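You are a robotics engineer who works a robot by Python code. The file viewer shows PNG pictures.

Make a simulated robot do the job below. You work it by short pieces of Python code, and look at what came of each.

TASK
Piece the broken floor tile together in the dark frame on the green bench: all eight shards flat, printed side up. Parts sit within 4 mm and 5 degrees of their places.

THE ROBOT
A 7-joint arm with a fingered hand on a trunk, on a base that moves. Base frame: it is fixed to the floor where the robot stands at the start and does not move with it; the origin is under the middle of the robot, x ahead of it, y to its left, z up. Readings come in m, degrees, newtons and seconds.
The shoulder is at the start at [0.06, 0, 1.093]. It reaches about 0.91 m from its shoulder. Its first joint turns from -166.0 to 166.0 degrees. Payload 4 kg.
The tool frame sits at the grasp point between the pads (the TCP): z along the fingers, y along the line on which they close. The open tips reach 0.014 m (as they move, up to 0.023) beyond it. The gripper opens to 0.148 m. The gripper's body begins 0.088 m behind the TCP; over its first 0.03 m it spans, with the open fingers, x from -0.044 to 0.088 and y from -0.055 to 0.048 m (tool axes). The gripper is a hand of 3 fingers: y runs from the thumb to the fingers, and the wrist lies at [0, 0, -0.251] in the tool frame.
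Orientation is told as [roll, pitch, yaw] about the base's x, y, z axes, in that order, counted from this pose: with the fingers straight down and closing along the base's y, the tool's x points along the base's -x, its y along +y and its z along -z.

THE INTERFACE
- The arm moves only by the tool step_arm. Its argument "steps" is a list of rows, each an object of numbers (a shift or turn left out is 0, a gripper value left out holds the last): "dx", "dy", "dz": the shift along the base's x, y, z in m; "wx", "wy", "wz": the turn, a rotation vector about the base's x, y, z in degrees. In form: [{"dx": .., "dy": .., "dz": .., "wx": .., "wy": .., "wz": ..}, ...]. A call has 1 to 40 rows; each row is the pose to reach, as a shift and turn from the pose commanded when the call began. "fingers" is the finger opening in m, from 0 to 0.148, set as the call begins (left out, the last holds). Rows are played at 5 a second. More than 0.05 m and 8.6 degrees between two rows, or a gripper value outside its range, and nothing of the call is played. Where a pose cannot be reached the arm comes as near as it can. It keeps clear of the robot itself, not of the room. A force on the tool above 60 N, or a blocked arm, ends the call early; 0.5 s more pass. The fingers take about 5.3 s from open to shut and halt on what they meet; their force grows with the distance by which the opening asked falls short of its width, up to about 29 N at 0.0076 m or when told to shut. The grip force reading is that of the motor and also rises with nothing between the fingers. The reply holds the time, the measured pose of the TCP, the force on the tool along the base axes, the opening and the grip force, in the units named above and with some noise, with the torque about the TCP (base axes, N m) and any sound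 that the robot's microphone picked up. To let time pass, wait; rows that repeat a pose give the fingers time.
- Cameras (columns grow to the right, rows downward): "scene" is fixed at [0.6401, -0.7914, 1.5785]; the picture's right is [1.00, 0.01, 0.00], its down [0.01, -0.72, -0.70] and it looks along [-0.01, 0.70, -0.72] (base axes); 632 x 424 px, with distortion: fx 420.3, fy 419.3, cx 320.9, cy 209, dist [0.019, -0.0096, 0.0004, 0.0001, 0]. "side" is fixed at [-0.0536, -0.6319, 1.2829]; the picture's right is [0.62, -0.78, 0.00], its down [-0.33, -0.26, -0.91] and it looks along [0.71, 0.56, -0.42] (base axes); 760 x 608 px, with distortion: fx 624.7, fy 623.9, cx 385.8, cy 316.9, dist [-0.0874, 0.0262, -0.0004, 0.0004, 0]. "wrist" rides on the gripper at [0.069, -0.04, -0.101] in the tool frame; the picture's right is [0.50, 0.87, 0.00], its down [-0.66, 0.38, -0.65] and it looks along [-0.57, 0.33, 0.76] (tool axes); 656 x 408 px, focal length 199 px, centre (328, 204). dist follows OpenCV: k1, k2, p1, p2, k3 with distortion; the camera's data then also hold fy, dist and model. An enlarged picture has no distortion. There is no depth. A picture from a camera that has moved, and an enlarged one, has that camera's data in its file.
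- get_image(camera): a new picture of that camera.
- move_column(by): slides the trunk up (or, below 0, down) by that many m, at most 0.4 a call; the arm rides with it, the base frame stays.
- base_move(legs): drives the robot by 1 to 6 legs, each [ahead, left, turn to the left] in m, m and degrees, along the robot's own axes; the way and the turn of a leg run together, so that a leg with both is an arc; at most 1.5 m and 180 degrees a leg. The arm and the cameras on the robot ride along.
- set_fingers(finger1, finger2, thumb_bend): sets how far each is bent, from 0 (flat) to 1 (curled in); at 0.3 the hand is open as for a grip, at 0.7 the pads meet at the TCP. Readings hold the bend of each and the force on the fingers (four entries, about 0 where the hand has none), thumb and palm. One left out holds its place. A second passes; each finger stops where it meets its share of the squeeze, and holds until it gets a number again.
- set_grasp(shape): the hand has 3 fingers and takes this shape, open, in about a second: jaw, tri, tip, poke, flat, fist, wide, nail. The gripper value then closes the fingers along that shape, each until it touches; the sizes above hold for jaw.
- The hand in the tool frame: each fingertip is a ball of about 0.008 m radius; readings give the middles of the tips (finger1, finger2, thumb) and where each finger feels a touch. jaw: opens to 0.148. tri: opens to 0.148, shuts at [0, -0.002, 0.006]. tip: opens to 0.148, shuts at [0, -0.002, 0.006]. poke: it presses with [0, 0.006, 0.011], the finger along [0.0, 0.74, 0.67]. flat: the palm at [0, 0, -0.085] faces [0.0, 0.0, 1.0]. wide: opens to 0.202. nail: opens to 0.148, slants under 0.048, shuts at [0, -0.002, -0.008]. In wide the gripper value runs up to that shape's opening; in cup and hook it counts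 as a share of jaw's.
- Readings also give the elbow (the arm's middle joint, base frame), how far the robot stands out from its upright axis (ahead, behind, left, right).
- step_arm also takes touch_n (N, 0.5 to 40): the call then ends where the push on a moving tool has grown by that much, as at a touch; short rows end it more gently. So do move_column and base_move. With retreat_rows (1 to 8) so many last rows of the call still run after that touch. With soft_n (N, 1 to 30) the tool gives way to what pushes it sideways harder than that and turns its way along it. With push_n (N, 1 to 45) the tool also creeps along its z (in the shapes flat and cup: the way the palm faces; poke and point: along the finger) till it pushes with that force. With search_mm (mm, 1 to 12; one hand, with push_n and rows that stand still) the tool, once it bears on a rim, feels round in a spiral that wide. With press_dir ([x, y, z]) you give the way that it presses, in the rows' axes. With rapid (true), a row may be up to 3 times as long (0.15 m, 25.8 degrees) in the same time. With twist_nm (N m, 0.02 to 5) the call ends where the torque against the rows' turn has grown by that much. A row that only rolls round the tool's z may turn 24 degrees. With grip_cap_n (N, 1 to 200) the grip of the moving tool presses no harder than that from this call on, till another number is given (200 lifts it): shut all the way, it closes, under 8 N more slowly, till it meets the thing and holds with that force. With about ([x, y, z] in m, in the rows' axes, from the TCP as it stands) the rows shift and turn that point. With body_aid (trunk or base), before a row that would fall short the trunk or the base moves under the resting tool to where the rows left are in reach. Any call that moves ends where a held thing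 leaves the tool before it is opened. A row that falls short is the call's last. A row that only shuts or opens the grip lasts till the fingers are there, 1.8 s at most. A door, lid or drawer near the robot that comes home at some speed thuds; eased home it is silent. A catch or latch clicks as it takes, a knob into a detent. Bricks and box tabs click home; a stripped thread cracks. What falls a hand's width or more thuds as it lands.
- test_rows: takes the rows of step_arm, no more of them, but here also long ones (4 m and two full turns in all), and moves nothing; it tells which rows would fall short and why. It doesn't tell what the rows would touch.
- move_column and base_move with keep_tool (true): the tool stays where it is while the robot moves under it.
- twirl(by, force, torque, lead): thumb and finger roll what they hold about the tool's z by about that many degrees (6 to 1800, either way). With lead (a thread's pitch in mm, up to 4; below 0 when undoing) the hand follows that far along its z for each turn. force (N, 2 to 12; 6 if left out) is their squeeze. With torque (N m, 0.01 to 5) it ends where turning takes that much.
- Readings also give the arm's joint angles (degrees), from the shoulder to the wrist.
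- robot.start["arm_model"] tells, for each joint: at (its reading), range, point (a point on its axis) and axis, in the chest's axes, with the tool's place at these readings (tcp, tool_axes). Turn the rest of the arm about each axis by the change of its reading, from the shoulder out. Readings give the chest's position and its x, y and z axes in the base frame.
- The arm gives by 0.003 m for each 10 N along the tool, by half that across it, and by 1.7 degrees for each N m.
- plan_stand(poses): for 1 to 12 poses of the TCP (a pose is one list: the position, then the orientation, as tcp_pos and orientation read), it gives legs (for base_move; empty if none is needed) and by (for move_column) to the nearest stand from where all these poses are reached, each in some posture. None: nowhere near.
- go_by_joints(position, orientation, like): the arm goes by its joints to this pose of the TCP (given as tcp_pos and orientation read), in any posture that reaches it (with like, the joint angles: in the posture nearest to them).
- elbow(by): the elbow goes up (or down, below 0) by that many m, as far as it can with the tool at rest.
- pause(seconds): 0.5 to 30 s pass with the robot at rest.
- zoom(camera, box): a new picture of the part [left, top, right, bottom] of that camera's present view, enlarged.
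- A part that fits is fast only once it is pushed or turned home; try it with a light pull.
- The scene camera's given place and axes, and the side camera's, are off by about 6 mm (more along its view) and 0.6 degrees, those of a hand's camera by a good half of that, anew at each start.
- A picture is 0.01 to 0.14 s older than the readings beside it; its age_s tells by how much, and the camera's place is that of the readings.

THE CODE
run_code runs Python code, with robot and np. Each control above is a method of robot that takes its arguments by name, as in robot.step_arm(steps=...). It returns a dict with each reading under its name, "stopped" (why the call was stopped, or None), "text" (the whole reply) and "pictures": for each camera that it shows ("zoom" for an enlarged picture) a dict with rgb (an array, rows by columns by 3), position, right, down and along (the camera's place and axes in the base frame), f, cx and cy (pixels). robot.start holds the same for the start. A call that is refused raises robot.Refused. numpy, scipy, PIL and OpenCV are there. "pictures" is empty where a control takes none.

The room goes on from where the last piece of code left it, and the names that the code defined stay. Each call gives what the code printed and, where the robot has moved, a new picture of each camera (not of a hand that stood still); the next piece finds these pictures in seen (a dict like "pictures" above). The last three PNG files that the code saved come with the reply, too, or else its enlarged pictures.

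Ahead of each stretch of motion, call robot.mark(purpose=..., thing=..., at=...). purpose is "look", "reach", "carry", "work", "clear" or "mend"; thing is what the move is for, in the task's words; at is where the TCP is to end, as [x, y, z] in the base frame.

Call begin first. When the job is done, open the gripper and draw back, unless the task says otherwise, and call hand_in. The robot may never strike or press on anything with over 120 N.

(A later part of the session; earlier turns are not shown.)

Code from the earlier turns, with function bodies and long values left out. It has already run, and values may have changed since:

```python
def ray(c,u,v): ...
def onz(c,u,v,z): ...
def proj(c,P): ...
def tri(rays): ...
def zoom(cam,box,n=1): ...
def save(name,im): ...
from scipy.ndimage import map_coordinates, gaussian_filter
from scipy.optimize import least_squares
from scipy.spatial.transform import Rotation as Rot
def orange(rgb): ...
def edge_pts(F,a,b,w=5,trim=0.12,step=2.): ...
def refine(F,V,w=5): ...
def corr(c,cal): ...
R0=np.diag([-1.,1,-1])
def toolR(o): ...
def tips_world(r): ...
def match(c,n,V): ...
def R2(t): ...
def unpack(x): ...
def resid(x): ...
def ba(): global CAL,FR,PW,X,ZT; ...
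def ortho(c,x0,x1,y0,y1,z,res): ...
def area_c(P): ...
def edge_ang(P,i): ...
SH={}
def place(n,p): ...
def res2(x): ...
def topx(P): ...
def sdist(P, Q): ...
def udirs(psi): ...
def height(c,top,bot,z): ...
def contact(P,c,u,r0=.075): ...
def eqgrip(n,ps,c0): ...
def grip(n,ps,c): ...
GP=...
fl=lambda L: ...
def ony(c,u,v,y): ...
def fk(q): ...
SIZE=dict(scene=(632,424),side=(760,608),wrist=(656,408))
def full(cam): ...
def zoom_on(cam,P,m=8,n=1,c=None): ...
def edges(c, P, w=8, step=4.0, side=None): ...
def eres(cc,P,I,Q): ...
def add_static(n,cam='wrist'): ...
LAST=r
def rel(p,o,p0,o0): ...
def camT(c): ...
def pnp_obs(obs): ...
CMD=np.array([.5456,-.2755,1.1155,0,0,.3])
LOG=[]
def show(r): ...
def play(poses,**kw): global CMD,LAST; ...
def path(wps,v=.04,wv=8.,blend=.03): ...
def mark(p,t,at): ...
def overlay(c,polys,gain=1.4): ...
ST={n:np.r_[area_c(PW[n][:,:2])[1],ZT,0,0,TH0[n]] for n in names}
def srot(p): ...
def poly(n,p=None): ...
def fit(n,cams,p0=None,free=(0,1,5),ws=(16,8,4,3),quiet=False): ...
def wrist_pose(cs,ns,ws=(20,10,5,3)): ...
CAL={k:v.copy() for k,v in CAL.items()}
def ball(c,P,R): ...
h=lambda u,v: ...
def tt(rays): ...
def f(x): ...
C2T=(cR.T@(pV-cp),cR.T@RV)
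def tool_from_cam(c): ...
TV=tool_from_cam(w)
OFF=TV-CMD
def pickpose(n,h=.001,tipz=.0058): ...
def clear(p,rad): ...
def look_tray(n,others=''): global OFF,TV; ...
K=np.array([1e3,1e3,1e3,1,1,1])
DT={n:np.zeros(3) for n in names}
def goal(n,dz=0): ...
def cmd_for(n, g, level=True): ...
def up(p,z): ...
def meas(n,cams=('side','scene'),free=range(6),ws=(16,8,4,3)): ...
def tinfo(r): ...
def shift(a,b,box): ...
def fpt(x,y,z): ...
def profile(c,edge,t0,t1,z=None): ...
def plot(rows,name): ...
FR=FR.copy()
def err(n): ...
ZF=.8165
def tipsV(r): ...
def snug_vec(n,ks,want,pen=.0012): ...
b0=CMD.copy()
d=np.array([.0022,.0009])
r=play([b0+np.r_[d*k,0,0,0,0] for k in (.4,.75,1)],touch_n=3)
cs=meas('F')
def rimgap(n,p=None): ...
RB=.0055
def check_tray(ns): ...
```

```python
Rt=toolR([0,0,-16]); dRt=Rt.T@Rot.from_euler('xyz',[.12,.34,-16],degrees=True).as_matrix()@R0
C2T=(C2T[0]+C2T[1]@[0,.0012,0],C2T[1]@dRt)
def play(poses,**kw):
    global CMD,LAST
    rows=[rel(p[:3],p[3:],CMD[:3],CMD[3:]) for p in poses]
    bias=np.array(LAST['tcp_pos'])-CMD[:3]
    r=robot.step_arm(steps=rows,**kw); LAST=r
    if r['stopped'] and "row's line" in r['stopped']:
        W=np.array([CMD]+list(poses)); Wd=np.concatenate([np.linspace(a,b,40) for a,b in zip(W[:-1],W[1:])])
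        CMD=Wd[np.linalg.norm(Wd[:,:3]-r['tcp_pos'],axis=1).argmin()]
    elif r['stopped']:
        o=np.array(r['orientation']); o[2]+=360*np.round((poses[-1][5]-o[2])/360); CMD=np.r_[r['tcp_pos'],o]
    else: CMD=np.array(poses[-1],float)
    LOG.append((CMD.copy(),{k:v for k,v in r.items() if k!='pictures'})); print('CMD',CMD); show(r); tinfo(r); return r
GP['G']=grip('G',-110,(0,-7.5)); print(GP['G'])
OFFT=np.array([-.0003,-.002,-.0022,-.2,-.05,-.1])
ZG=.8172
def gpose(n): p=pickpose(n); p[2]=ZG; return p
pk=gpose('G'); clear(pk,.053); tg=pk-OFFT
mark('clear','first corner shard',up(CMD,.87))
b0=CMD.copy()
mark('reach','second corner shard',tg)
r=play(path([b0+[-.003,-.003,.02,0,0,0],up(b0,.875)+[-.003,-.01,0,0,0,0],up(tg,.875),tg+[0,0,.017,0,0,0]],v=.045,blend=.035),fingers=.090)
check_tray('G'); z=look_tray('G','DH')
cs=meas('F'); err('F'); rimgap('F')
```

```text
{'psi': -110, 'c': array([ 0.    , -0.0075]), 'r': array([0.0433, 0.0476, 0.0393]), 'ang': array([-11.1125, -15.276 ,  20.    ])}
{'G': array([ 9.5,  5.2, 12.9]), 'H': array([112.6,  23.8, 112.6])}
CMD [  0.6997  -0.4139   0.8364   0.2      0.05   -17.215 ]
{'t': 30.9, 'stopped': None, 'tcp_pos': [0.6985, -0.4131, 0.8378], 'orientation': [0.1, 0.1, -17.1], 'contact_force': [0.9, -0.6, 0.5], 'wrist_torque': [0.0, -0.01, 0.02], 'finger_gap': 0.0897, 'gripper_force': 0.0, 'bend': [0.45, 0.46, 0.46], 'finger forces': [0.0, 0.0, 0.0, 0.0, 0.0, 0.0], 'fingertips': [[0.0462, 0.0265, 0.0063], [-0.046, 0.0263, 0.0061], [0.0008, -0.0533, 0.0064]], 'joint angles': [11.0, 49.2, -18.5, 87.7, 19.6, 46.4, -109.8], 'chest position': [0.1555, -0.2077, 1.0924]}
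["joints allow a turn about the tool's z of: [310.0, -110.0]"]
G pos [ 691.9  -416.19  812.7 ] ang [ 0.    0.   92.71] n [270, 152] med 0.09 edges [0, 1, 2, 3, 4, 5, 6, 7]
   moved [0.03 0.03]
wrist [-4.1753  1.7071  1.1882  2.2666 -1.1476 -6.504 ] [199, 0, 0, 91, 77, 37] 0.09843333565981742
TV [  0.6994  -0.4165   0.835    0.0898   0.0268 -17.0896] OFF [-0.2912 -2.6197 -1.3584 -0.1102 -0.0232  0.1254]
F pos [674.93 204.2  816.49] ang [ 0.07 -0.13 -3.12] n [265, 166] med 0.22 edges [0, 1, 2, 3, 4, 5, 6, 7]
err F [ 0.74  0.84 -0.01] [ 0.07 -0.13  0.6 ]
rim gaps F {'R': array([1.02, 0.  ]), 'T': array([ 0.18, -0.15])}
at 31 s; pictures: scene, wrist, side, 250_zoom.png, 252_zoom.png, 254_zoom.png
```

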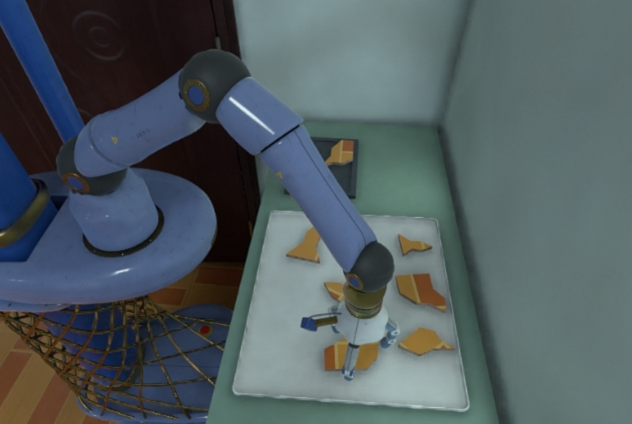

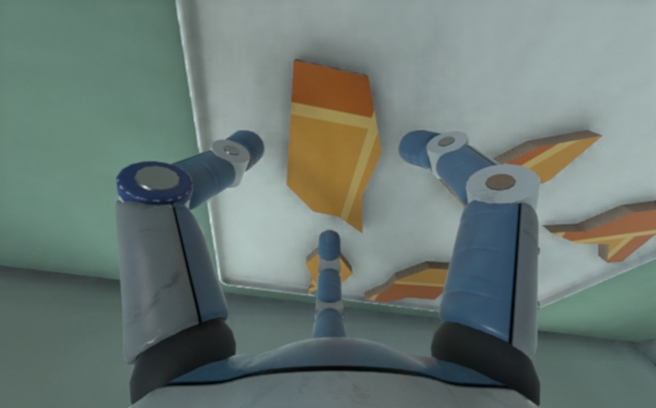

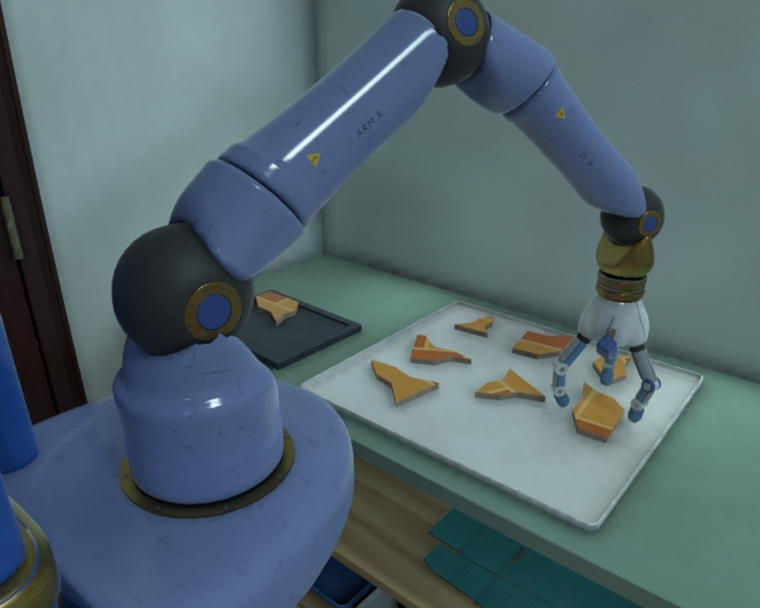

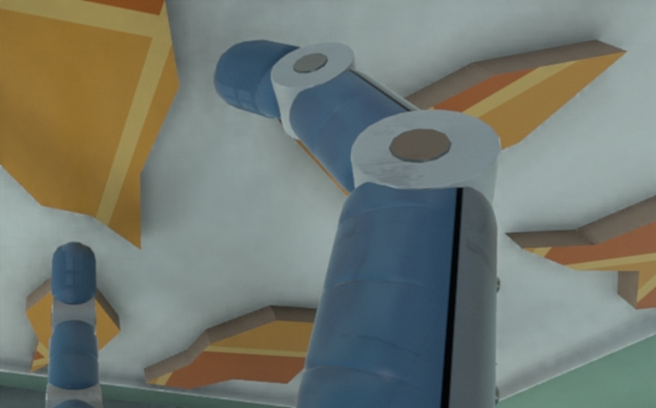

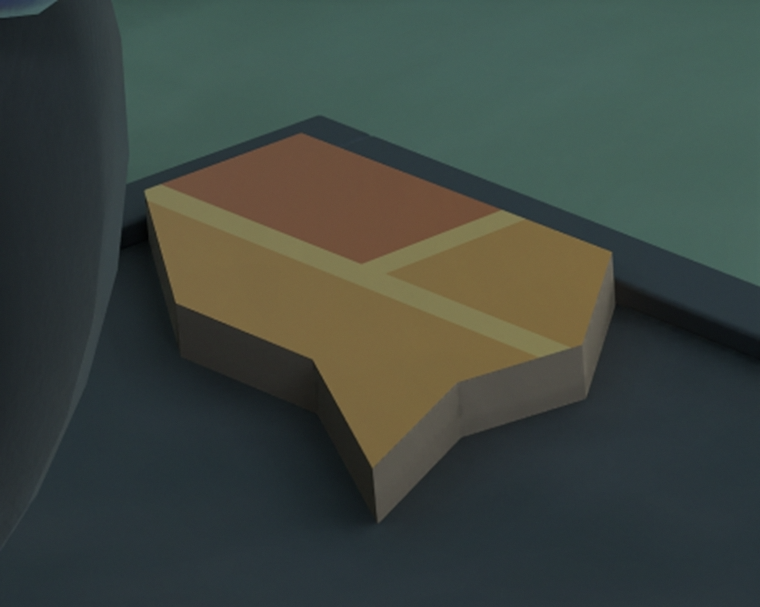

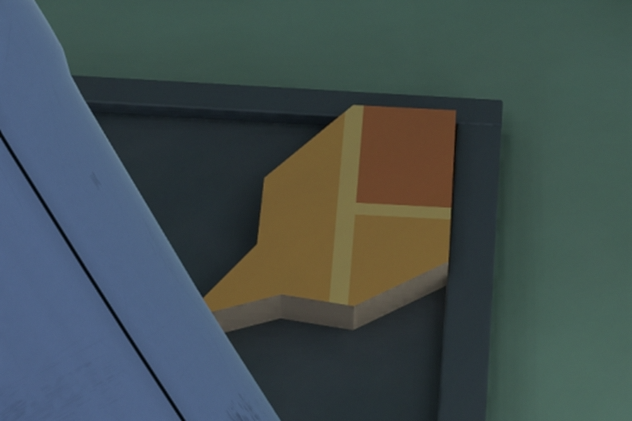

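```python
pk=gpose('G'); tg=pk-OFF
r=play(path([tg],v=.015)); z=look_tray('G'); print('off',(TV-pk)*K)
def bend(r): return float(.3+(.082-r)/.185)
def fingers(rs):
    global LAST
    r=robot.set_fingers(finger1=bend(rs[0]),finger2=bend(rs[1]),thumb_bend=bend(rs[2])); LAST=r; show(r); tinfo(r); print('radii',np.hypot(*np.array(r['fingertips'])[:,:2].T)*1e3,'asked',np.array(rs)*1e3); return r
if np.abs(TV-pk)[:3].max()<.001:
    r=fingers(GP['G']['r']+.002); check_tray('G')
save('s1.png',overlay(zoom_on('wrist',poly('G'),30),[poly('G')]))
```

```text
CMD [  0.6997  -0.4132   0.8186   0.1102   0.0232 -17.412 ]
{'t': 32.1, 'stopped': None, 'tcp_pos': [0.6996, -0.4134, 0.8194], 'orientation': [-0.3, 0.1, -17.2], 'contact_force': [0.4, 0.5, 1.9], 'wrist_torque': [0.04, 0.05, 0.02], 'finger_gap': 0.0898, 'gripper_force': 0.1, 'bend': [0.45, 0.46, 0.46], 'finger forces': [1.5, 0.4, 0.0, 0.0, 0.0, 0.0], 'fingertips': [[0.0446, 0.0262, 0.0052], [-0.046, 0.0263, 0.0061], [0.0008, -0.0533, 0.0064]], 'joint angles': [11.1, 51.1, -18.0, 87.6, 19.7, 44.4, -109.7], 'chest position': [0.1554, -0.2076, 1.0924]}
['touch: [[0.0472, 0.0301, 0.0147], [-0.0462, 0.0291, 0.0152], -]', "joints allow a turn about the tool's z of: [310.0, -110.0]"]
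  tip r 51.7 z 5.2  touch dr 4.3 z 14.7
  tip r 53.0 z 6.1  touch dr 1.6 z 15.2
wrist [-4.6282  0.2504  3.352  -2.237   0.2757 -6.4601] [218] 0.12596469782526154
TV [  0.6996  -0.4168   0.8169  -0.1799  -0.1192 -17.07  ] OFF [-0.116  -3.5616 -1.7082 -0.2901 -0.1423  0.3419]
off [ 0.1751 -0.9419 -0.3498 -0.1799 -0.1192  0.2165]
{'t': 33.0, 'stopped': None, 'tcp_pos': [0.6995, -0.4132, 0.8195], 'orientation': [-0.2, 0.0, -17.0], 'contact_force': [0.6, 1.1, 2.5], 'wrist_torque': [0.07, 0.01, 0.02], 'finger_gap': 0.0628, 'gripper_force': 0.9, 'bend': [0.48, 0.49, 0.52], 'finger forces': [1.4, 0.9, 0.0, 0.1, 0.1, 0.0], 'fingertips': [[0.0419, 0.0242, 0.0056], [-0.0408, 0.0244, 0.0058], [-0.0002, -0.0404, 0.0054]], 'joint angles': [11.1, 51.1, -18.0, 87.7, 19.8, 44.4, -109.7], 'chest position': [0.1553, -0.2076, 1.0924]}
['mean force: [-0.08, 0.26, 2.34]', 'touch: [[0.0422, 0.0259, 0.0147], [-0.0385, 0.025, 0.0128], -]']
  tip r 48.4 z 5.6  touch dr 1.1 z 14.7
  tip r 47.5 z 5.8  touch dr -1.6 z 12.8
radii [48.3865 47.5395 40.4005] asked [45.3274 49.5907 41.2973]
G pos [ 689.46 -416.67  812.7 ] ang [ 0.    0.   92.85] n [268, 144] med 0.12 edges [0, 1, 2, 3, 4, 5, 6, 7]
   moved [-2.44 -0.48]
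at 33 s; pictures: scene, wrist, side, s1.png
```

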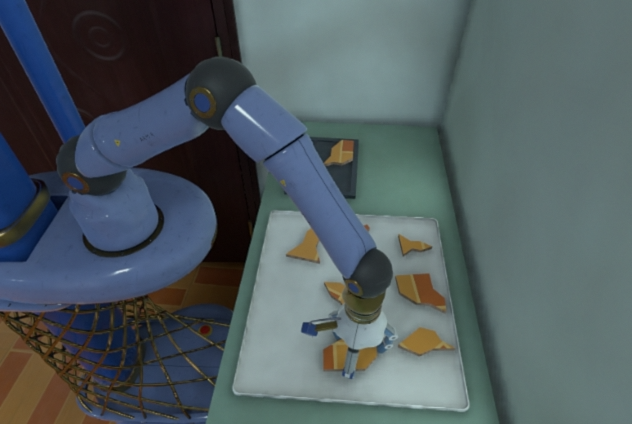

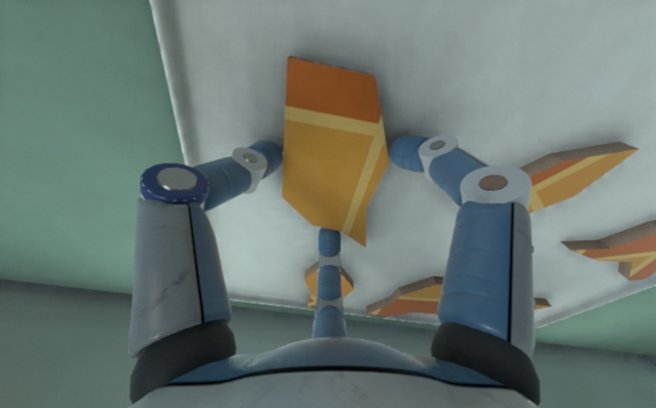

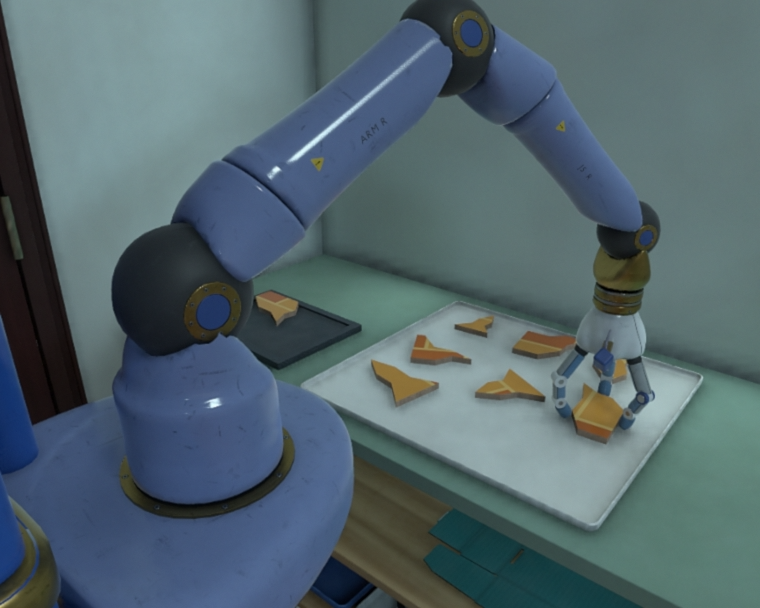

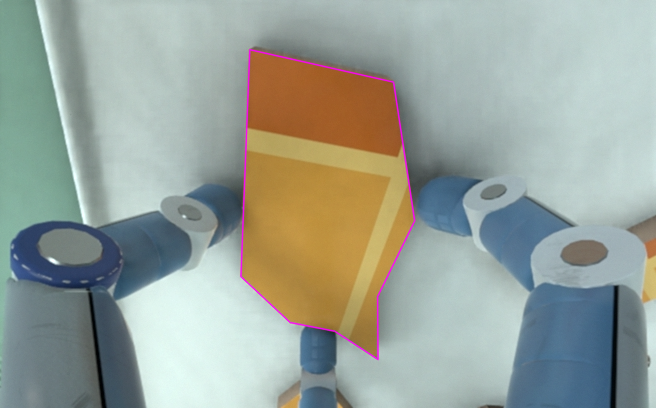

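```python
ZG=.8180
z=look_tray('G'); pk=gpose('G'); tg=CMD.copy(); tg[:2]+=(pk-TV)[:2]; tg[2]+=.0015
r=play([tg]); check_tray('G'); z=look_tray('G'); pk=gpose('G'); print('off',(TV-pk)*K)
def contacts(n):
    o=[contact(poly(n)[:,:2],TV[None,:2],u) for u in udirs(np.radians(TV[5]))]; rs=np.array([a[0] for a,b in o]); an=np.array([b[0] for a,b in o])
    cp=sdist(poly(n)[:,:2],TV[:2]+rs[:,None]*udirs(np.radians(TV[5])))[1]
    print('contact r',rs*1e3,'ang',np.round(an),'to vertex',np.round(np.linalg.norm(cp[:,None]-poly(n)[None,:,:2],axis=2).min(1)*1e3,1)); return rs
rs=contacts('G')
```

```text
wrist [-4.558   0.1607  3.5008 -3.3156  0.017  -6.6918] [215] 0.1608963337916579
TV [  0.6995  -0.4164   0.8168  -0.1251  -0.2049 -17.0396] OFF [-0.1371 -3.1959 -1.7433 -0.2353 -0.228   0.3724]
CMD [  0.6973  -0.4147   0.8208  -0.3      0.     -17.    ]
{'t': 33.8, 'stopped': 'stopped in row 1: the held thing left the tool; the commanded pose is now the measured one', 'tcp_pos': [0.6973, -0.4147, 0.8208], 'orientation': [-0.3, 0.0, -17.0], 'contact_force': [-0.3, -0.8, 0.1], 'wrist_torque': [-0.02, 0.0, 0.03], 'finger_gap': 0.0611, 'gripper_force': 0.0, 'bend': [0.49, 0.47, 0.52], 'finger forces': [0.1, 0.0, 0.1, 0.1, 0.2, 0.1], 'fingertips': [[0.04, 0.0221, 0.0063], [-0.0446, 0.0258, 0.0065], [-0.0002, -0.0404, 0.0054]], 'joint angles': [11.1, 50.6, -18.0, 88.5, 19.7, 44.0, -109.8], 'chest position': [0.1555, -0.2077, 1.0924]}
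["joints allow a turn about the tool's z of: [310.0, -110.0]", 'stopped in row 1: the held thing left the tool; the commanded pose is now the measured one']
G pos [ 687.96 -416.81  812.7 ] ang [ 0.    0.   92.58] n [253, 145] med 0.13 edges [0, 1, 2, 3, 4, 5, 6, 7]
   moved [-1.5  -0.14]
wrist [-4.8466  0.2061  2.3371 -4.0687  1.3615 -4.9337] [213] 0.136380607552652
TV [  0.6968  -0.4166   0.8175  -0.198   -0.2024 -17.0651] OFF [-0.5282 -1.9178 -3.3123  0.102  -0.2024 -0.0651]
off [ 1.3166 -0.1433 -0.5123 -0.198  -0.2024  0.3536]
contact r [44.2068 46.2993 38.995 ] ang [-11. -16.  20.] to vertex [ 3.   5.9 27.7]
at 34 s; pictures: scene, wrist, side, 271_zoom.png, 273_zoom.png, 275_zoom.png
```

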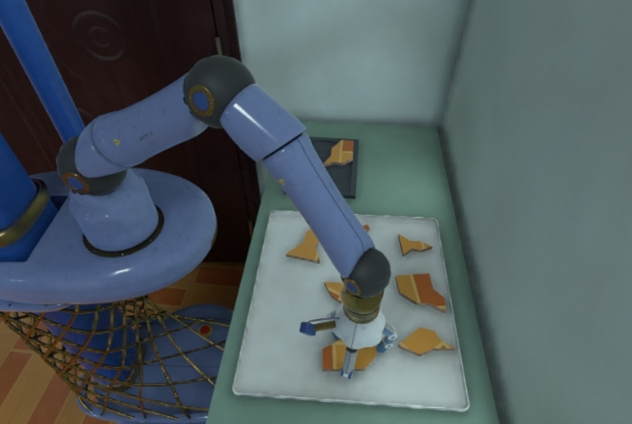

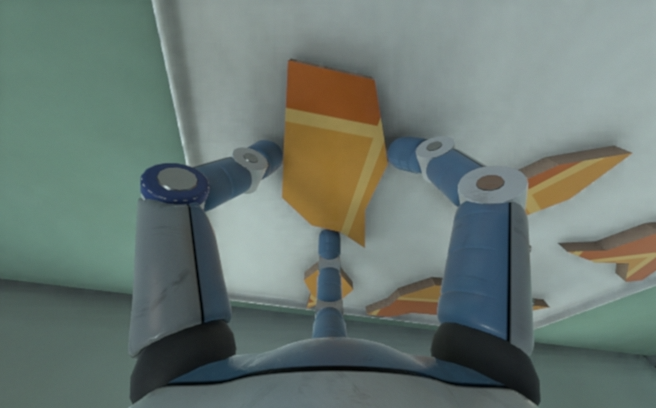

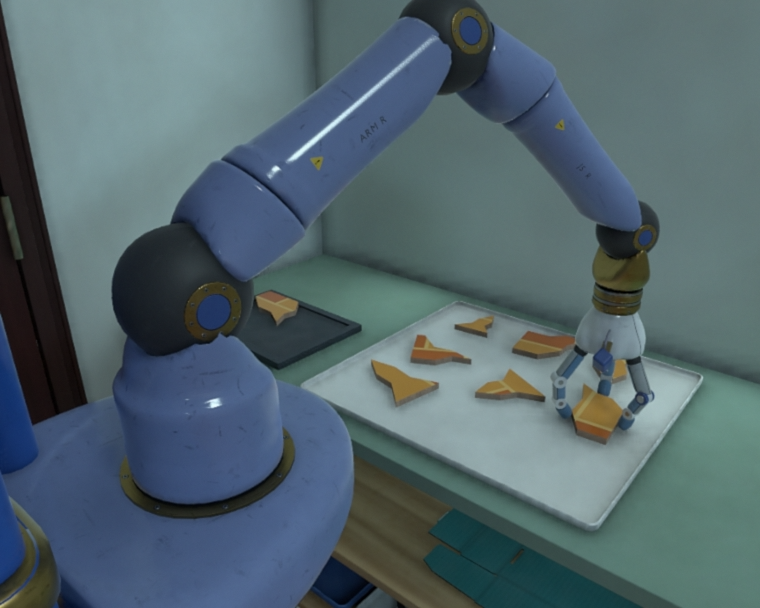

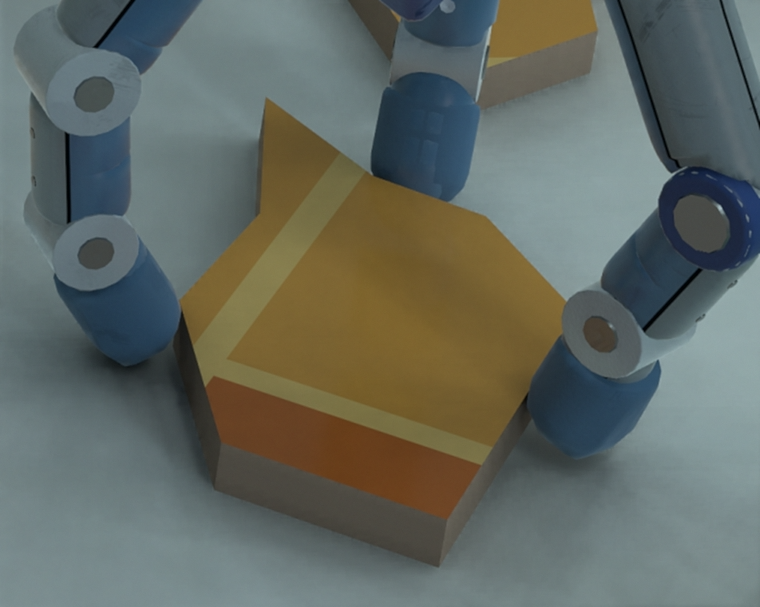

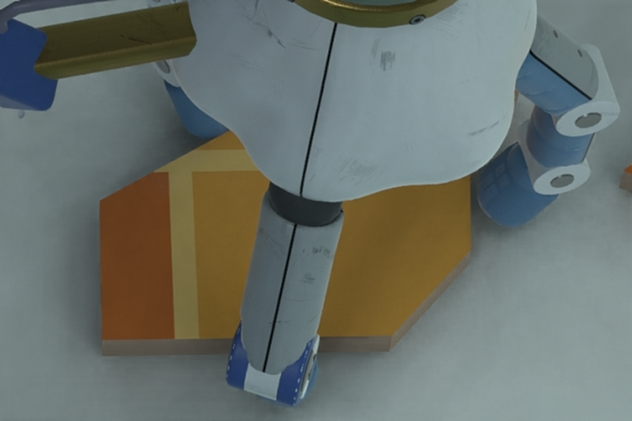

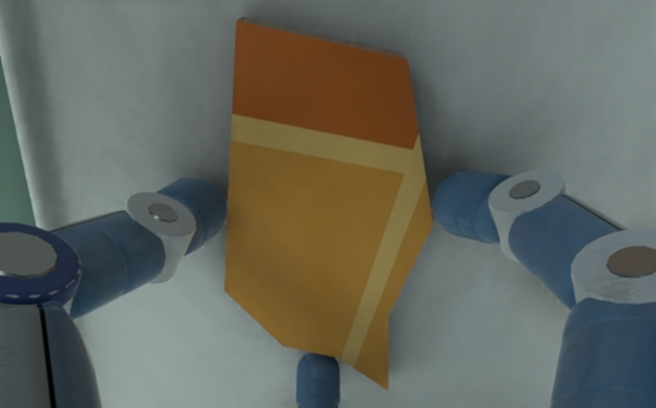

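```python
r=fingers(rs-.005); s0=ST['G'].copy(); cs=meas('G'); print((ST['G']-s0)*1e3); z=look_tray('G'); contacts('G')
save('s1.png',overlay(z,[poly('G')])); save('s2.png',overlay(cs[0],[poly('G')]))
```

```text
{'t': 34.8, 'stopped': None, 'tcp_pos': [0.6974, -0.4146, 0.8208], 'orientation': [-0.4, 0.0, -17.0], 'contact_force': [0.8, 0.3, 0.5], 'wrist_torque': [0.06, 0.03, -0.01], 'finger_gap': 0.0568, 'gripper_force': 7.6, 'bend': [0.5, 0.49, 0.54], 'finger forces': [4.9, 3.3, 0.1, 0.0, 6.7, 0.0], 'fingertips': [[0.0383, 0.0232, 0.0062], [-0.0413, 0.0248, 0.0057], [-0.0001, -0.0376, 0.0061]], 'joint angles': [11.1, 50.7, -18.1, 88.4, 19.7, 44.0, -109.8], 'chest position': [0.1555, -0.2077, 1.0924]}
['mean force: [0.05, -0.39, 0.19]', 'touch: [[0.0345, 0.019, 0.0069], [-0.0352, 0.0226, 0.0068], [0.0009, -0.0313, 0.0058]]']
  tip r 44.8 z 6.2  touch dr -5.4 z 6.9
  tip r 48.2 z 5.7  touch dr -6.3 z 6.8
  tip r 37.6 z 6.1  touch dr -6.3 z 5.8
radii [44.7787 48.174  37.6001] asked [39.2068 41.2993 33.995 ]
G pos [ 688.24 -414.96  812.72] ang [-0.03 -0.   92.87] n [224, 131] med 0.1 edges [0, 1, 2, 3, 4, 5, 6, 7]
[ 0.282   1.8558  0.0204 -0.4539 -0.0767  5.0311]
wrist [-4.6576  0.2713  2.2691 -4.0123  0.3696 -5.6018] [205] 0.11767931742178982
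TV [  0.6969  -0.4165   0.8176  -0.2634  -0.2025 -17.0608] OFF [-0.4003 -1.8363 -3.1659  0.0366 -0.2025 -0.0608]
contact r [45.6571 46.3152 37.1407] ang [-11. -15.  20.] to vertex [ 4.1  8.  27.5]
at 35 s; pictures: scene, wrist, side, s1.png, s2.png
```

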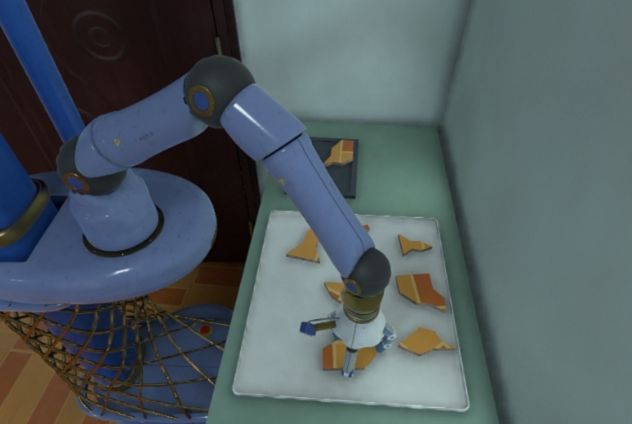

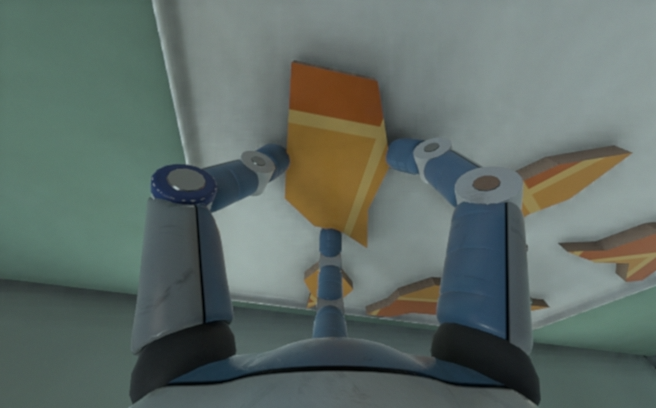

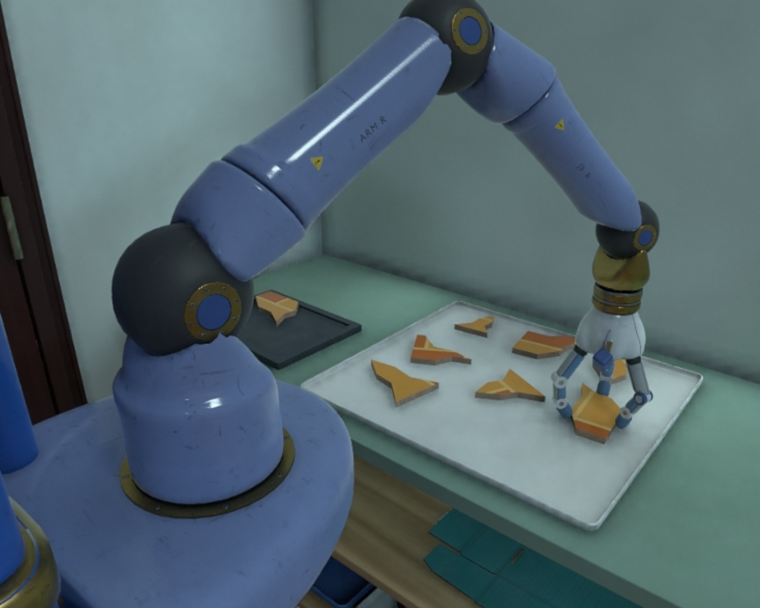

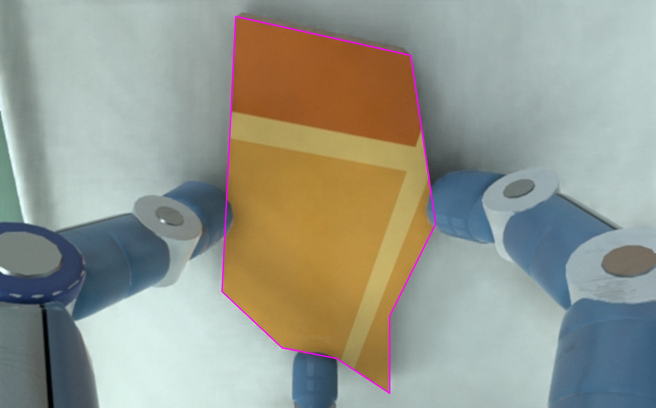

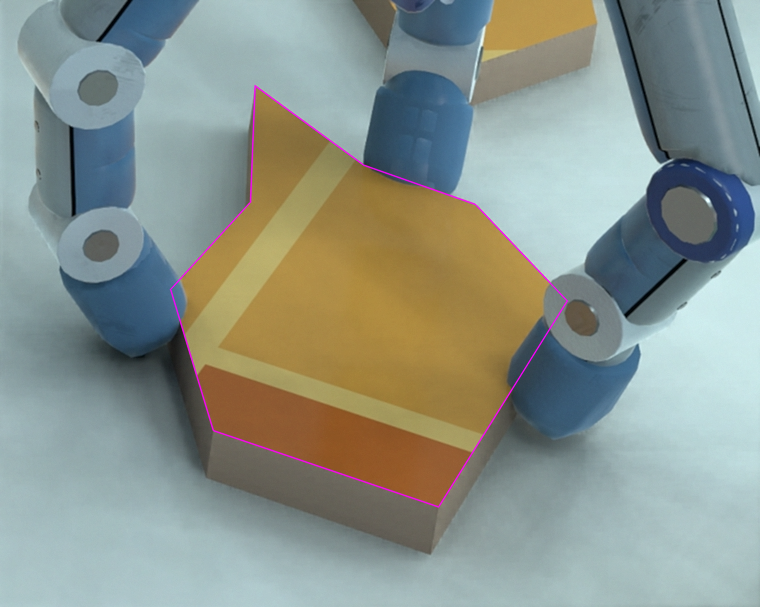

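```python
def lift(n,what):
    b0=CMD.copy(); s0=ST[n].copy(); mark('carry',what,cmd_for(n,goal(n,.004)))
    r=play([b0+[0,0,d,0,0,0] for d in (.002,.006,.012,.019)])
    ST[n][2]+=.019; cs=meas(n,ws=(24,16,8,4,3)); d=ST[n]-s0; print('lifted',d*1e3)
    return (not r['stopped']) and abs(d[2]-.019)<.0016 and np.abs(d[3:]).max()<.03
def carry(n,dz=.010,pre=(-.0032,-.0025,.0005),zc=.865):
    g=goal(n,dz); tg=cmd_for(n,g); tg[:3]+=pre
    d=tg-CMD; r=play(path([up(CMD+d*.07,zc),up(tg,max(zc,tg[2]+.02)),tg],v=.04,blend=.035))
    if not r['stopped']: ST[n]=g.copy()
    return not r['stopped']
def frame_edges(c,w):
    g=c['rgb'].astype(float); F=gaussian_filter(g[...,1],.6); GB=gaussian_filter(g[...,1]-g[...,2],1.5); BR=gaussian_filter(g[...,2]-g[...,0],1.5)
    cc=corr(c,CAL); L=(cc['position'][:2]-FR[:2])@R2(FR[2]); out=[]
    oo=np.arange(-w-5,w+5.01,.25)
    for ax,sg in ((0,1),(0,-1),(1,1),(1,-1)):
        h=(.0961,.1263); 
        if sg*L[ax]>h[ax]-.01: continue
        t=np.linspace(-h[1-ax]+.005,h[1-ax]-.005,80); f=lambda o,t:fpt(*((sg*(h[0]+o),t) if ax==0 else (t,sg*(h[1]+o))),.8108)
        P,P2,P3=f(0,t),f(0,t+.001),f(.001,t); ok=(P-cc['position'])@cc['along']>.03
        for p,p2,a,b,o in zip(P[ok],P2[ok],proj(cc,P)[ok],proj(cc,P2)[ok],proj(cc,P3)[ok]):
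            e=(b-a)/np.linalg.norm(b-a); nn=np.array([-e[1],e[0]]); nn*=np.sign(nn@(o-a)); q=(a+oo[:,None]*nn).T[::-1]
            v=map_coordinates(F,q,order=1,cval=np.nan)
            if np.isnan(v).any(): continue
            gr=np.gradient(gaussian_filter(v,2)); k=20+np.argmax(gr[20:-20]); gb=map_coordinates(GB,q[:,[k-16,k+16]],order=1); br=map_coordinates(BR,q[:,[k-16]],order=1)[0]
            if k in (20,len(gr)-21) or v[k+16]<1.25*v[k-16] or gb[1]<3 or gb[0]>-1 or not 3<br<.45*v[k-16]: continue
            gg=np.clip(gr[k-10:k+11]-.6*gr[k],0,None); out.append(np.r_[p,p2,a+nn*(gg@oo[k-10:k+11])/gg.sum()])
    return np.array(out).reshape(-1,8)
def fres(cc,E):
    a=proj(cc,E[:,:3]); e=proj(cc,E[:,3:6])-a; d=E[:,6:]-a; return (e[:,0]*d[:,1]-e[:,1]*d[:,0])/np.linalg.norm(e,axis=1)
def visible(c,P):
    cc=corr(c,CAL)
    if ((P-cc['position'])@cc['along']).min()<.02: return False
    uv=proj(cc,P); return ((uv>0)&(uv<SIZE[c['cam']])).all(1).sum()>=3
def joint(n,refs,side=False,ws=(24,14,8,4,3),fr=True):
    global TV,OFF
    c=full('wrist'); cw=zoom_on('wrist',poly(n),20,c=c); fx=[zoom_on('scene',poly(n),12,n=2)]+([zoom_on('side',poly(n),12)] if side else [])
    rf=[(m,zoom_on('wrist',poly(m),15,c=c)) for m in refs if visible(c,poly(m))]
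    qs=[zoom('wrist',b) for b in ([0,0,328,204],[328,0,656,204],[0,150,328,354],[328,150,656,354])] if fr else []
    for w in ws:
        D=[(k,n,*edges(k,poly(n),w)) for k in [cw]+fx]+[(k,m,*edges(k,poly(m),w)) for m,k in rf]
        E=[(k,frame_edges(k,max(3,w*.7))) for k in qs]
        def f(x,split=False):
            cal=dict(CAL,wrist=x[6:]); P=poly(n,x[:6])
            r=[eres(corr(k,cal),P if m==n else poly(m),I,Q)*(1 if k['cam']!='wrist' else .6) if len(I) else np.zeros(0) for k,m,I,Q in D]+[fres(corr(k,cal),e)*.3 if len(e) else np.zeros(0) for k,e in E]
            return r if split else np.concatenate(r+[(x[6:]-WFR)/.005])
        s=least_squares(f,np.r_[ST[n],CAL['wrist']],x_scale=.001,loss='cauchy',f_scale=w/7); ST[n]=s.x[:6].copy(); CAL['wrist']=s.x[6:].copy()
    print('joint',[(len(v),round(float(np.median(np.abs(v))),2)) if len(v) else 0 for v in f(s.x,True)],[m for m,k in rf],'wrist',CAL['wrist']*1e3)
    TV=tool_from_cam(cw); OFF=TV-CMD; print('TV',TV,'OFF',OFF*K); err(n); rimgap(n); return [cw]+fx
WFR=np.array([-1,3,5,0,1,-4.])*1e-3
DT['G']=np.array([-.0001,.0001,0])
if lift('G','second corner shard') and carry('G'):
    p=fit('G',[zoom_on('scene',poly('G'),12)],ws=(24,16,8,4)); ST['G']=p; CAL['wrist']=WFR.copy(); z=look_tray('G')
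    cs=joint('G','F')
    save('s1.png',overlay(zoom('wrist',[100,0,556,300]),[poly('G'),poly('F')],1.8)); save('s2.png',overlay(cs[1],[poly('G'),poly('F'),PW['fi']],1.8))
```

```text
CMD [  0.6973  -0.4147   0.8398  -0.3      0.     -17.    ]
{'t': 36.0, 'stopped': None, 'tcp_pos': [0.6973, -0.4129, 0.8402], 'orientation': [-0.3, -0.1, -17.0], 'contact_force': [0.6, 0.0, -1.2], 'wrist_torque': [-0.01, -0.03, -0.01], 'finger_gap': 0.0568, 'gripper_force': 6.8, 'bend': [0.49, 0.49, 0.54], 'finger forces': [5.0, 2.9, 0.1, 0.0, 6.4, 0.0], 'fingertips': [[0.0407, 0.024, 0.0064], [-0.0413, 0.0248, 0.0057], [0.0006, -0.036, 0.0055]], 'joint angles': [10.7, 48.3, -18.5, 88.7, 18.8, 45.9, -109.2], 'chest position': [0.1555, -0.2077, 1.0924]}
['touch: [[0.0352, 0.02, 0.0073], [-0.0343, 0.0222, 0.0059], [0.0022, -0.0311, 0.0062]]', "joints allow a turn about the tool's z of: [310.0, -110.0]"]
  tip r 47.2 z 6.4  touch dr -6.8 z 7.3
  tip r 48.2 z 5.7  touch dr -7.3 z 5.9
  tip r 36.0 z 5.5  touch dr -4.8 z 6.2
G pos [ 687.65 -413.78  832.74] ang [-1.08 -0.22 93.5 ] n [226, 131] med 0.08 edges [0, 1, 2, 3, 4, 5, 6, 7]
lifted [ -0.5906   1.1745  20.0258 -18.4464  -3.782   11.0726]
CMD [   0.572     0.204     0.834     0.671     0.528  -114.2806]
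{'t': 40.5, 'stopped': None, 'tcp_pos': [0.5703, 0.2045, 0.8336], 'orientation': [0.3, 0.4, -114.3], 'contact_force': [0.0, -0.5, -1.2], 'wrist_torque': [-0.01, 0.0, -0.03], 'finger_gap': 0.0568, 'gripper_force': 6.8, 'bend': [0.49, 0.49, 0.54], 'finger forces': [5.0, 2.9, 0.1, 0.0, 6.4, 0.0], 'fingertips': [[0.0407, 0.024, 0.0064], [-0.0413, 0.0248, 0.0057], [0.0007, -0.0358, 0.0042]], 'joint angles': [-73.7, 57.3, -39.7, 83.5, 41.4, 53.8, 47.1], 'chest position': [0.1554, -0.2074, 1.093]}
['touch: [[0.0356, 0.0198, 0.0073], [-0.0351, 0.0221, 0.006], [0.0022, -0.0312, 0.0065]]', "joints allow a turn about the tool's z of: [140.0, -280.0]"]
  tip r 47.2 z 6.4  touch dr -6.5 z 7.3
  tip r 48.2 z 5.7  touch dr -6.7 z 6.0
  tip r 35.8 z 4.2  touch dr -4.5 z 6.5
G pos [576.32 213.05 826.5 ] ang [ 0.    0.   -3.75] n [106] med 0.23 edges [0, 1, 2, 3, 5, 6, 7]
wrist [-0.0158 -1.1298  4.1876 -9.0904  1.3066  1.6906] [185] 0.12238103047579876
TV [   0.5725    0.2046    0.8307    0.9422    0.1297 -114.5666] OFF [ 0.5214  0.6311 -3.2567  0.2712 -0.3983 -0.2861]
joint [(170, 0.11), (103, 0.14), (209, 0.15), (21, 0.15), (21, 0.16), (32, 0.1), (73, 0.07)] ['F'] wrist [ 0.6121  0.163   4.1235  0.3695  0.1954 -4.2584]
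TV [   0.5729    0.2047    0.8309    0.4366    0.4597 -114.3468] OFF [ 0.957   0.6961 -3.0981 -0.2344 -0.0683 -0.0663]
err G [-2.18 -0.38 10.04] [0.3  0.12 0.18]
rim gaps G {'L': array([-1.12, -1.42]), 'T': array([1.45, 1.5 ])}
at 40 s; pictures: scene, wrist, side, s1.png, s2.png
```

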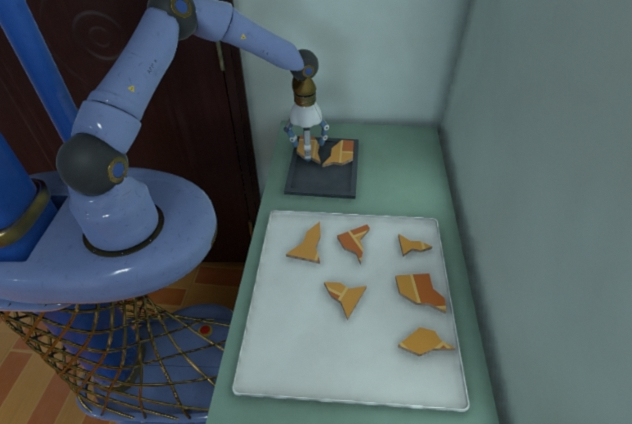

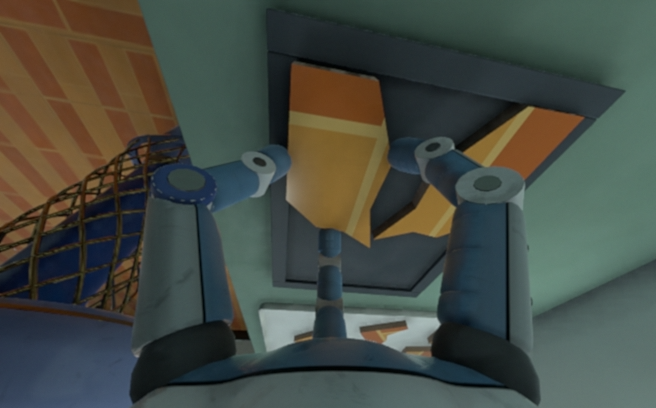

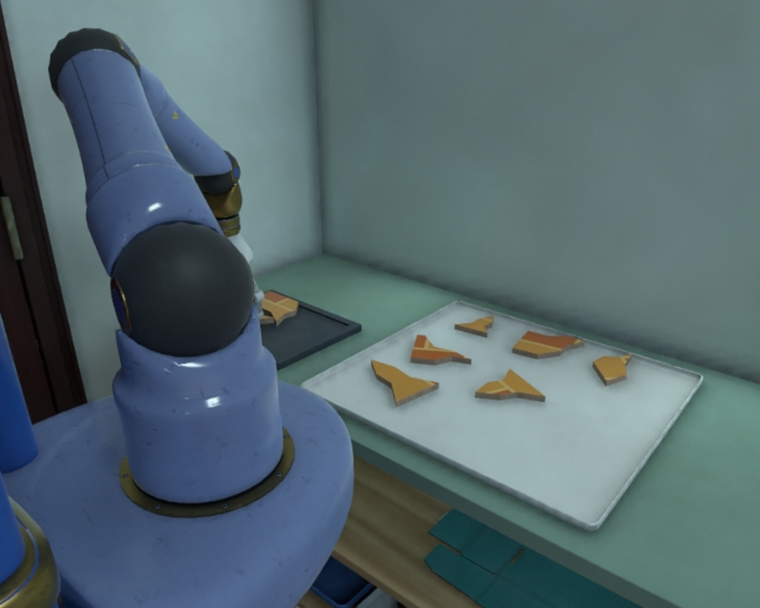

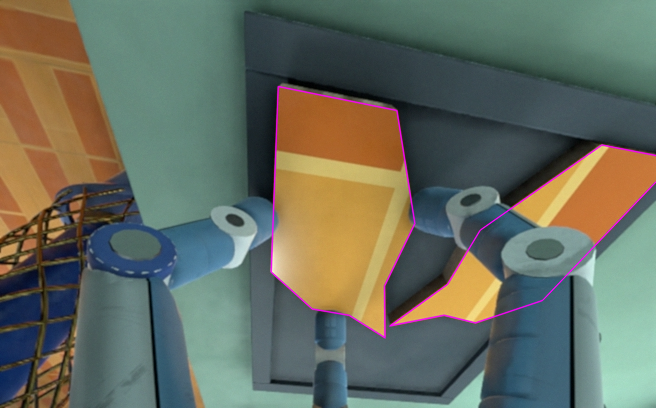

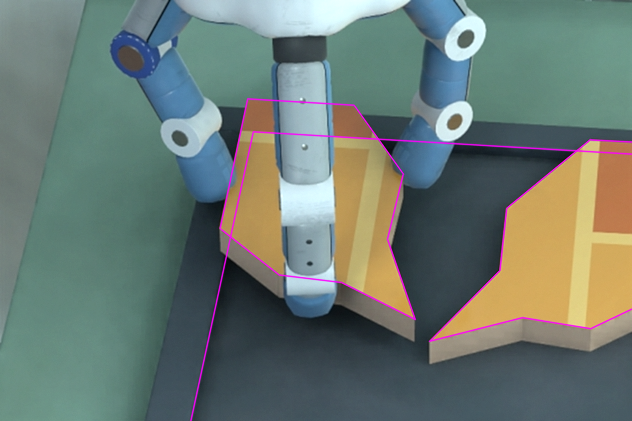

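```python
def lower(n,dz,refs,side=False,level=True):
    g=goal(n,dz); tg=cmd_for(n,g,level); h=CMD[2]-tg[2]
    r=play([tg+[0,0,h*.6,0,0,0],tg+[0,0,h*.25,0,0,0],tg],touch_n=3)
    ST[n]=g.copy(); return joint(n,refs,side,ws=(14,8,4,3))
cs=lower('G',.005,'F')
save('s1.png',overlay(cs[0],[poly('G'),poly('F')],1.8))
```

```text
CMD [   0.5741    0.2044    0.829     0.9052    0.3019 -114.4575]
{'t': 41.4, 'stopped': None, 'tcp_pos': [0.5734, 0.2053, 0.8287], 'orientation': [1.1, 0.3, -114.4], 'contact_force': [-0.4, 0.6, -0.6], 'wrist_torque': [0.02, 0.0, 0.03], 'finger_gap': 0.0568, 'gripper_force': 7.3, 'bend': [0.49, 0.49, 0.54], 'finger forces': [5.2, 2.9, 0.1, 0.0, 6.2, 0.0], 'fingertips': [[0.0407, 0.024, 0.0064], [-0.0413, 0.0248, 0.0057], [0.0007, -0.0358, 0.0042]], 'joint angles': [-73.7, 58.4, -39.7, 82.5, 41.2, 53.5, 47.6], 'chest position': [0.1554, -0.2074, 1.093]}
['touch: [[0.0345, 0.0204, 0.0053], [-0.035, 0.0221, 0.0064], [0.0018, -0.0307, 0.0059]]', "joints allow a turn about the tool's z of: [140.0, -280.0]"]
  tip r 47.2 z 6.4  touch dr -7.2 z 5.3
  tip r 48.2 z 5.7  touch dr -6.8 z 6.4
  tip r 35.8 z 4.2  touch dr -5.1 z 5.9
joint [(168, 0.12), (103, 0.13), (208, 0.14), (19, 0.2), (20, 0.17), (34, 0.09), (72, 0.07)] ['F'] wrist [ 2.4893  0.347   1.9489  2.1063  0.7862 -3.6053]
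TV [   0.576     0.2059    0.8259    1.052     0.2279 -114.3077] OFF [ 1.9114  1.5095 -3.0671  0.1468 -0.074   0.1498]
err G [0.97 0.86 5.16] [ 0.21 -0.33  0.16]
rim gaps G {'L': array([1.92, 1.65]), 'T': array([0.  , 0.04])}
at 41 s; pictures: scene, wrist, side, s1.png
```

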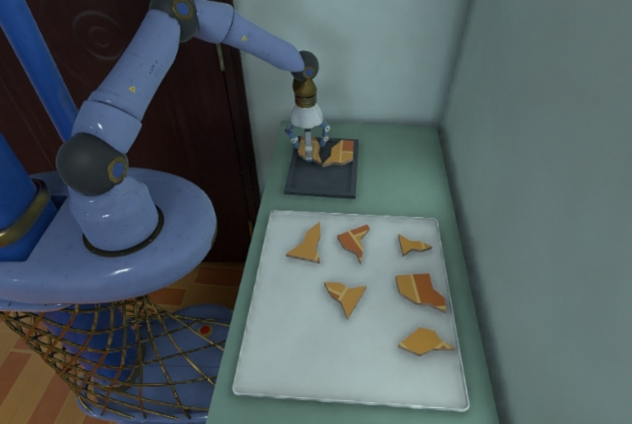

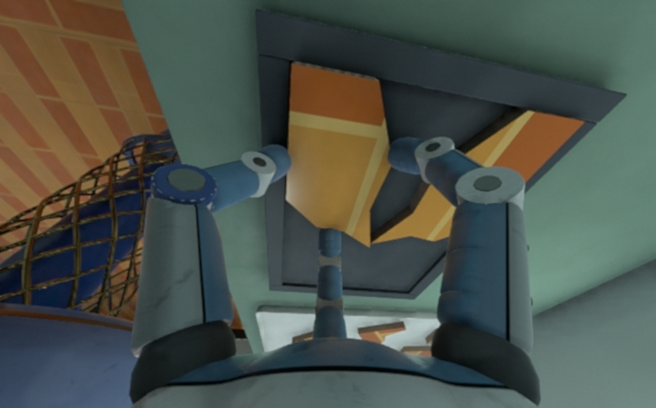

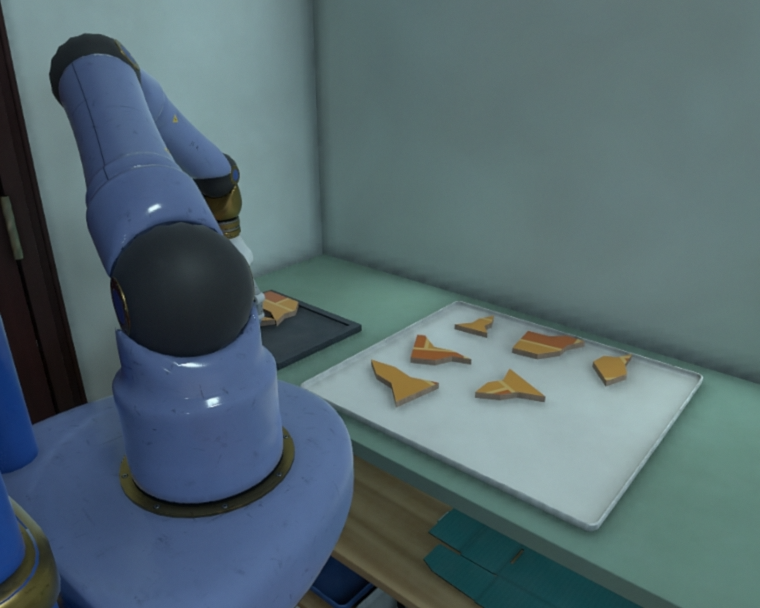

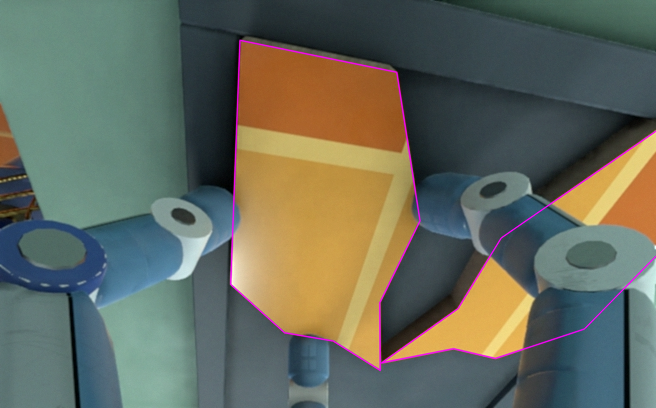

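```python
def trim(n,d,refs,side=False,dyaw=0):
    d=np.array(d)*1e-3; r=play([CMD+np.r_[d,0,0,dyaw]]); ST[n][:3]+=d; return joint(n,refs,side,ws=(12,8,4,3))
cs=trim('G',[-.6,-1.0,0],'F')
```

```text
CMD [   0.5735    0.2034    0.829     0.9052    0.3019 -114.4575]
{'t': 41.9, 'stopped': None, 'tcp_pos': [0.5732, 0.2047, 0.83], 'orientation': [1.1, 0.3, -114.4], 'contact_force': [-0.3, 0.0, -2.0], 'wrist_torque': [0.0, -0.01, -0.03], 'finger_gap': 0.0568, 'gripper_force': 6.7, 'bend': [0.49, 0.49, 0.54], 'finger forces': [5.1, 2.7, 0.1, 0.0, 6.1, 0.1], 'fingertips': [[0.0407, 0.024, 0.0064], [-0.041, 0.0228, 0.006], [0.0007, -0.0358, 0.0042]], 'joint angles': [-73.8, 58.2, -39.7, 82.9, 41.2, 53.4, 47.5], 'chest position': [0.1554, -0.2074, 1.093]}
['touch: [[0.0351, 0.0206, 0.0065], [-0.0347, 0.0222, 0.0061], [0.0029, -0.031, 0.0058]]', "joints allow a turn about the tool's z of: [140.0, -280.0]"]
  tip r 47.2 z 6.4  touch dr -6.6 z 6.5
  tip r 46.9 z 6.0  touch dr -5.7 z 6.1
  tip r 35.8 z 4.2  touch dr -4.7 z 5.8
joint [(174, 0.12), (104, 0.17), (211, 0.15), (19, 0.29), (21, 0.15), (33, 0.07), (73, 0.05)] ['F'] wrist [ 2.6971 -0.3826  3.5909  2.1982  1.0334 -4.803 ]
TV [   0.5753    0.2053    0.8257    1.0244    0.2557 -114.3301] OFF [ 1.7455  1.8605 -3.231   0.1192 -0.0462  0.1274]
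err G [0.33 0.17 4.83] [ 0.32 -0.23  0.39]
rim gaps G {'L': array([1.43, 0.84]), 'T': array([0.69, 0.89])}
at 42 s; pictures: scene, wrist, side, 327_zoom.png, 328_zoom.png, 329_zoom.png
```

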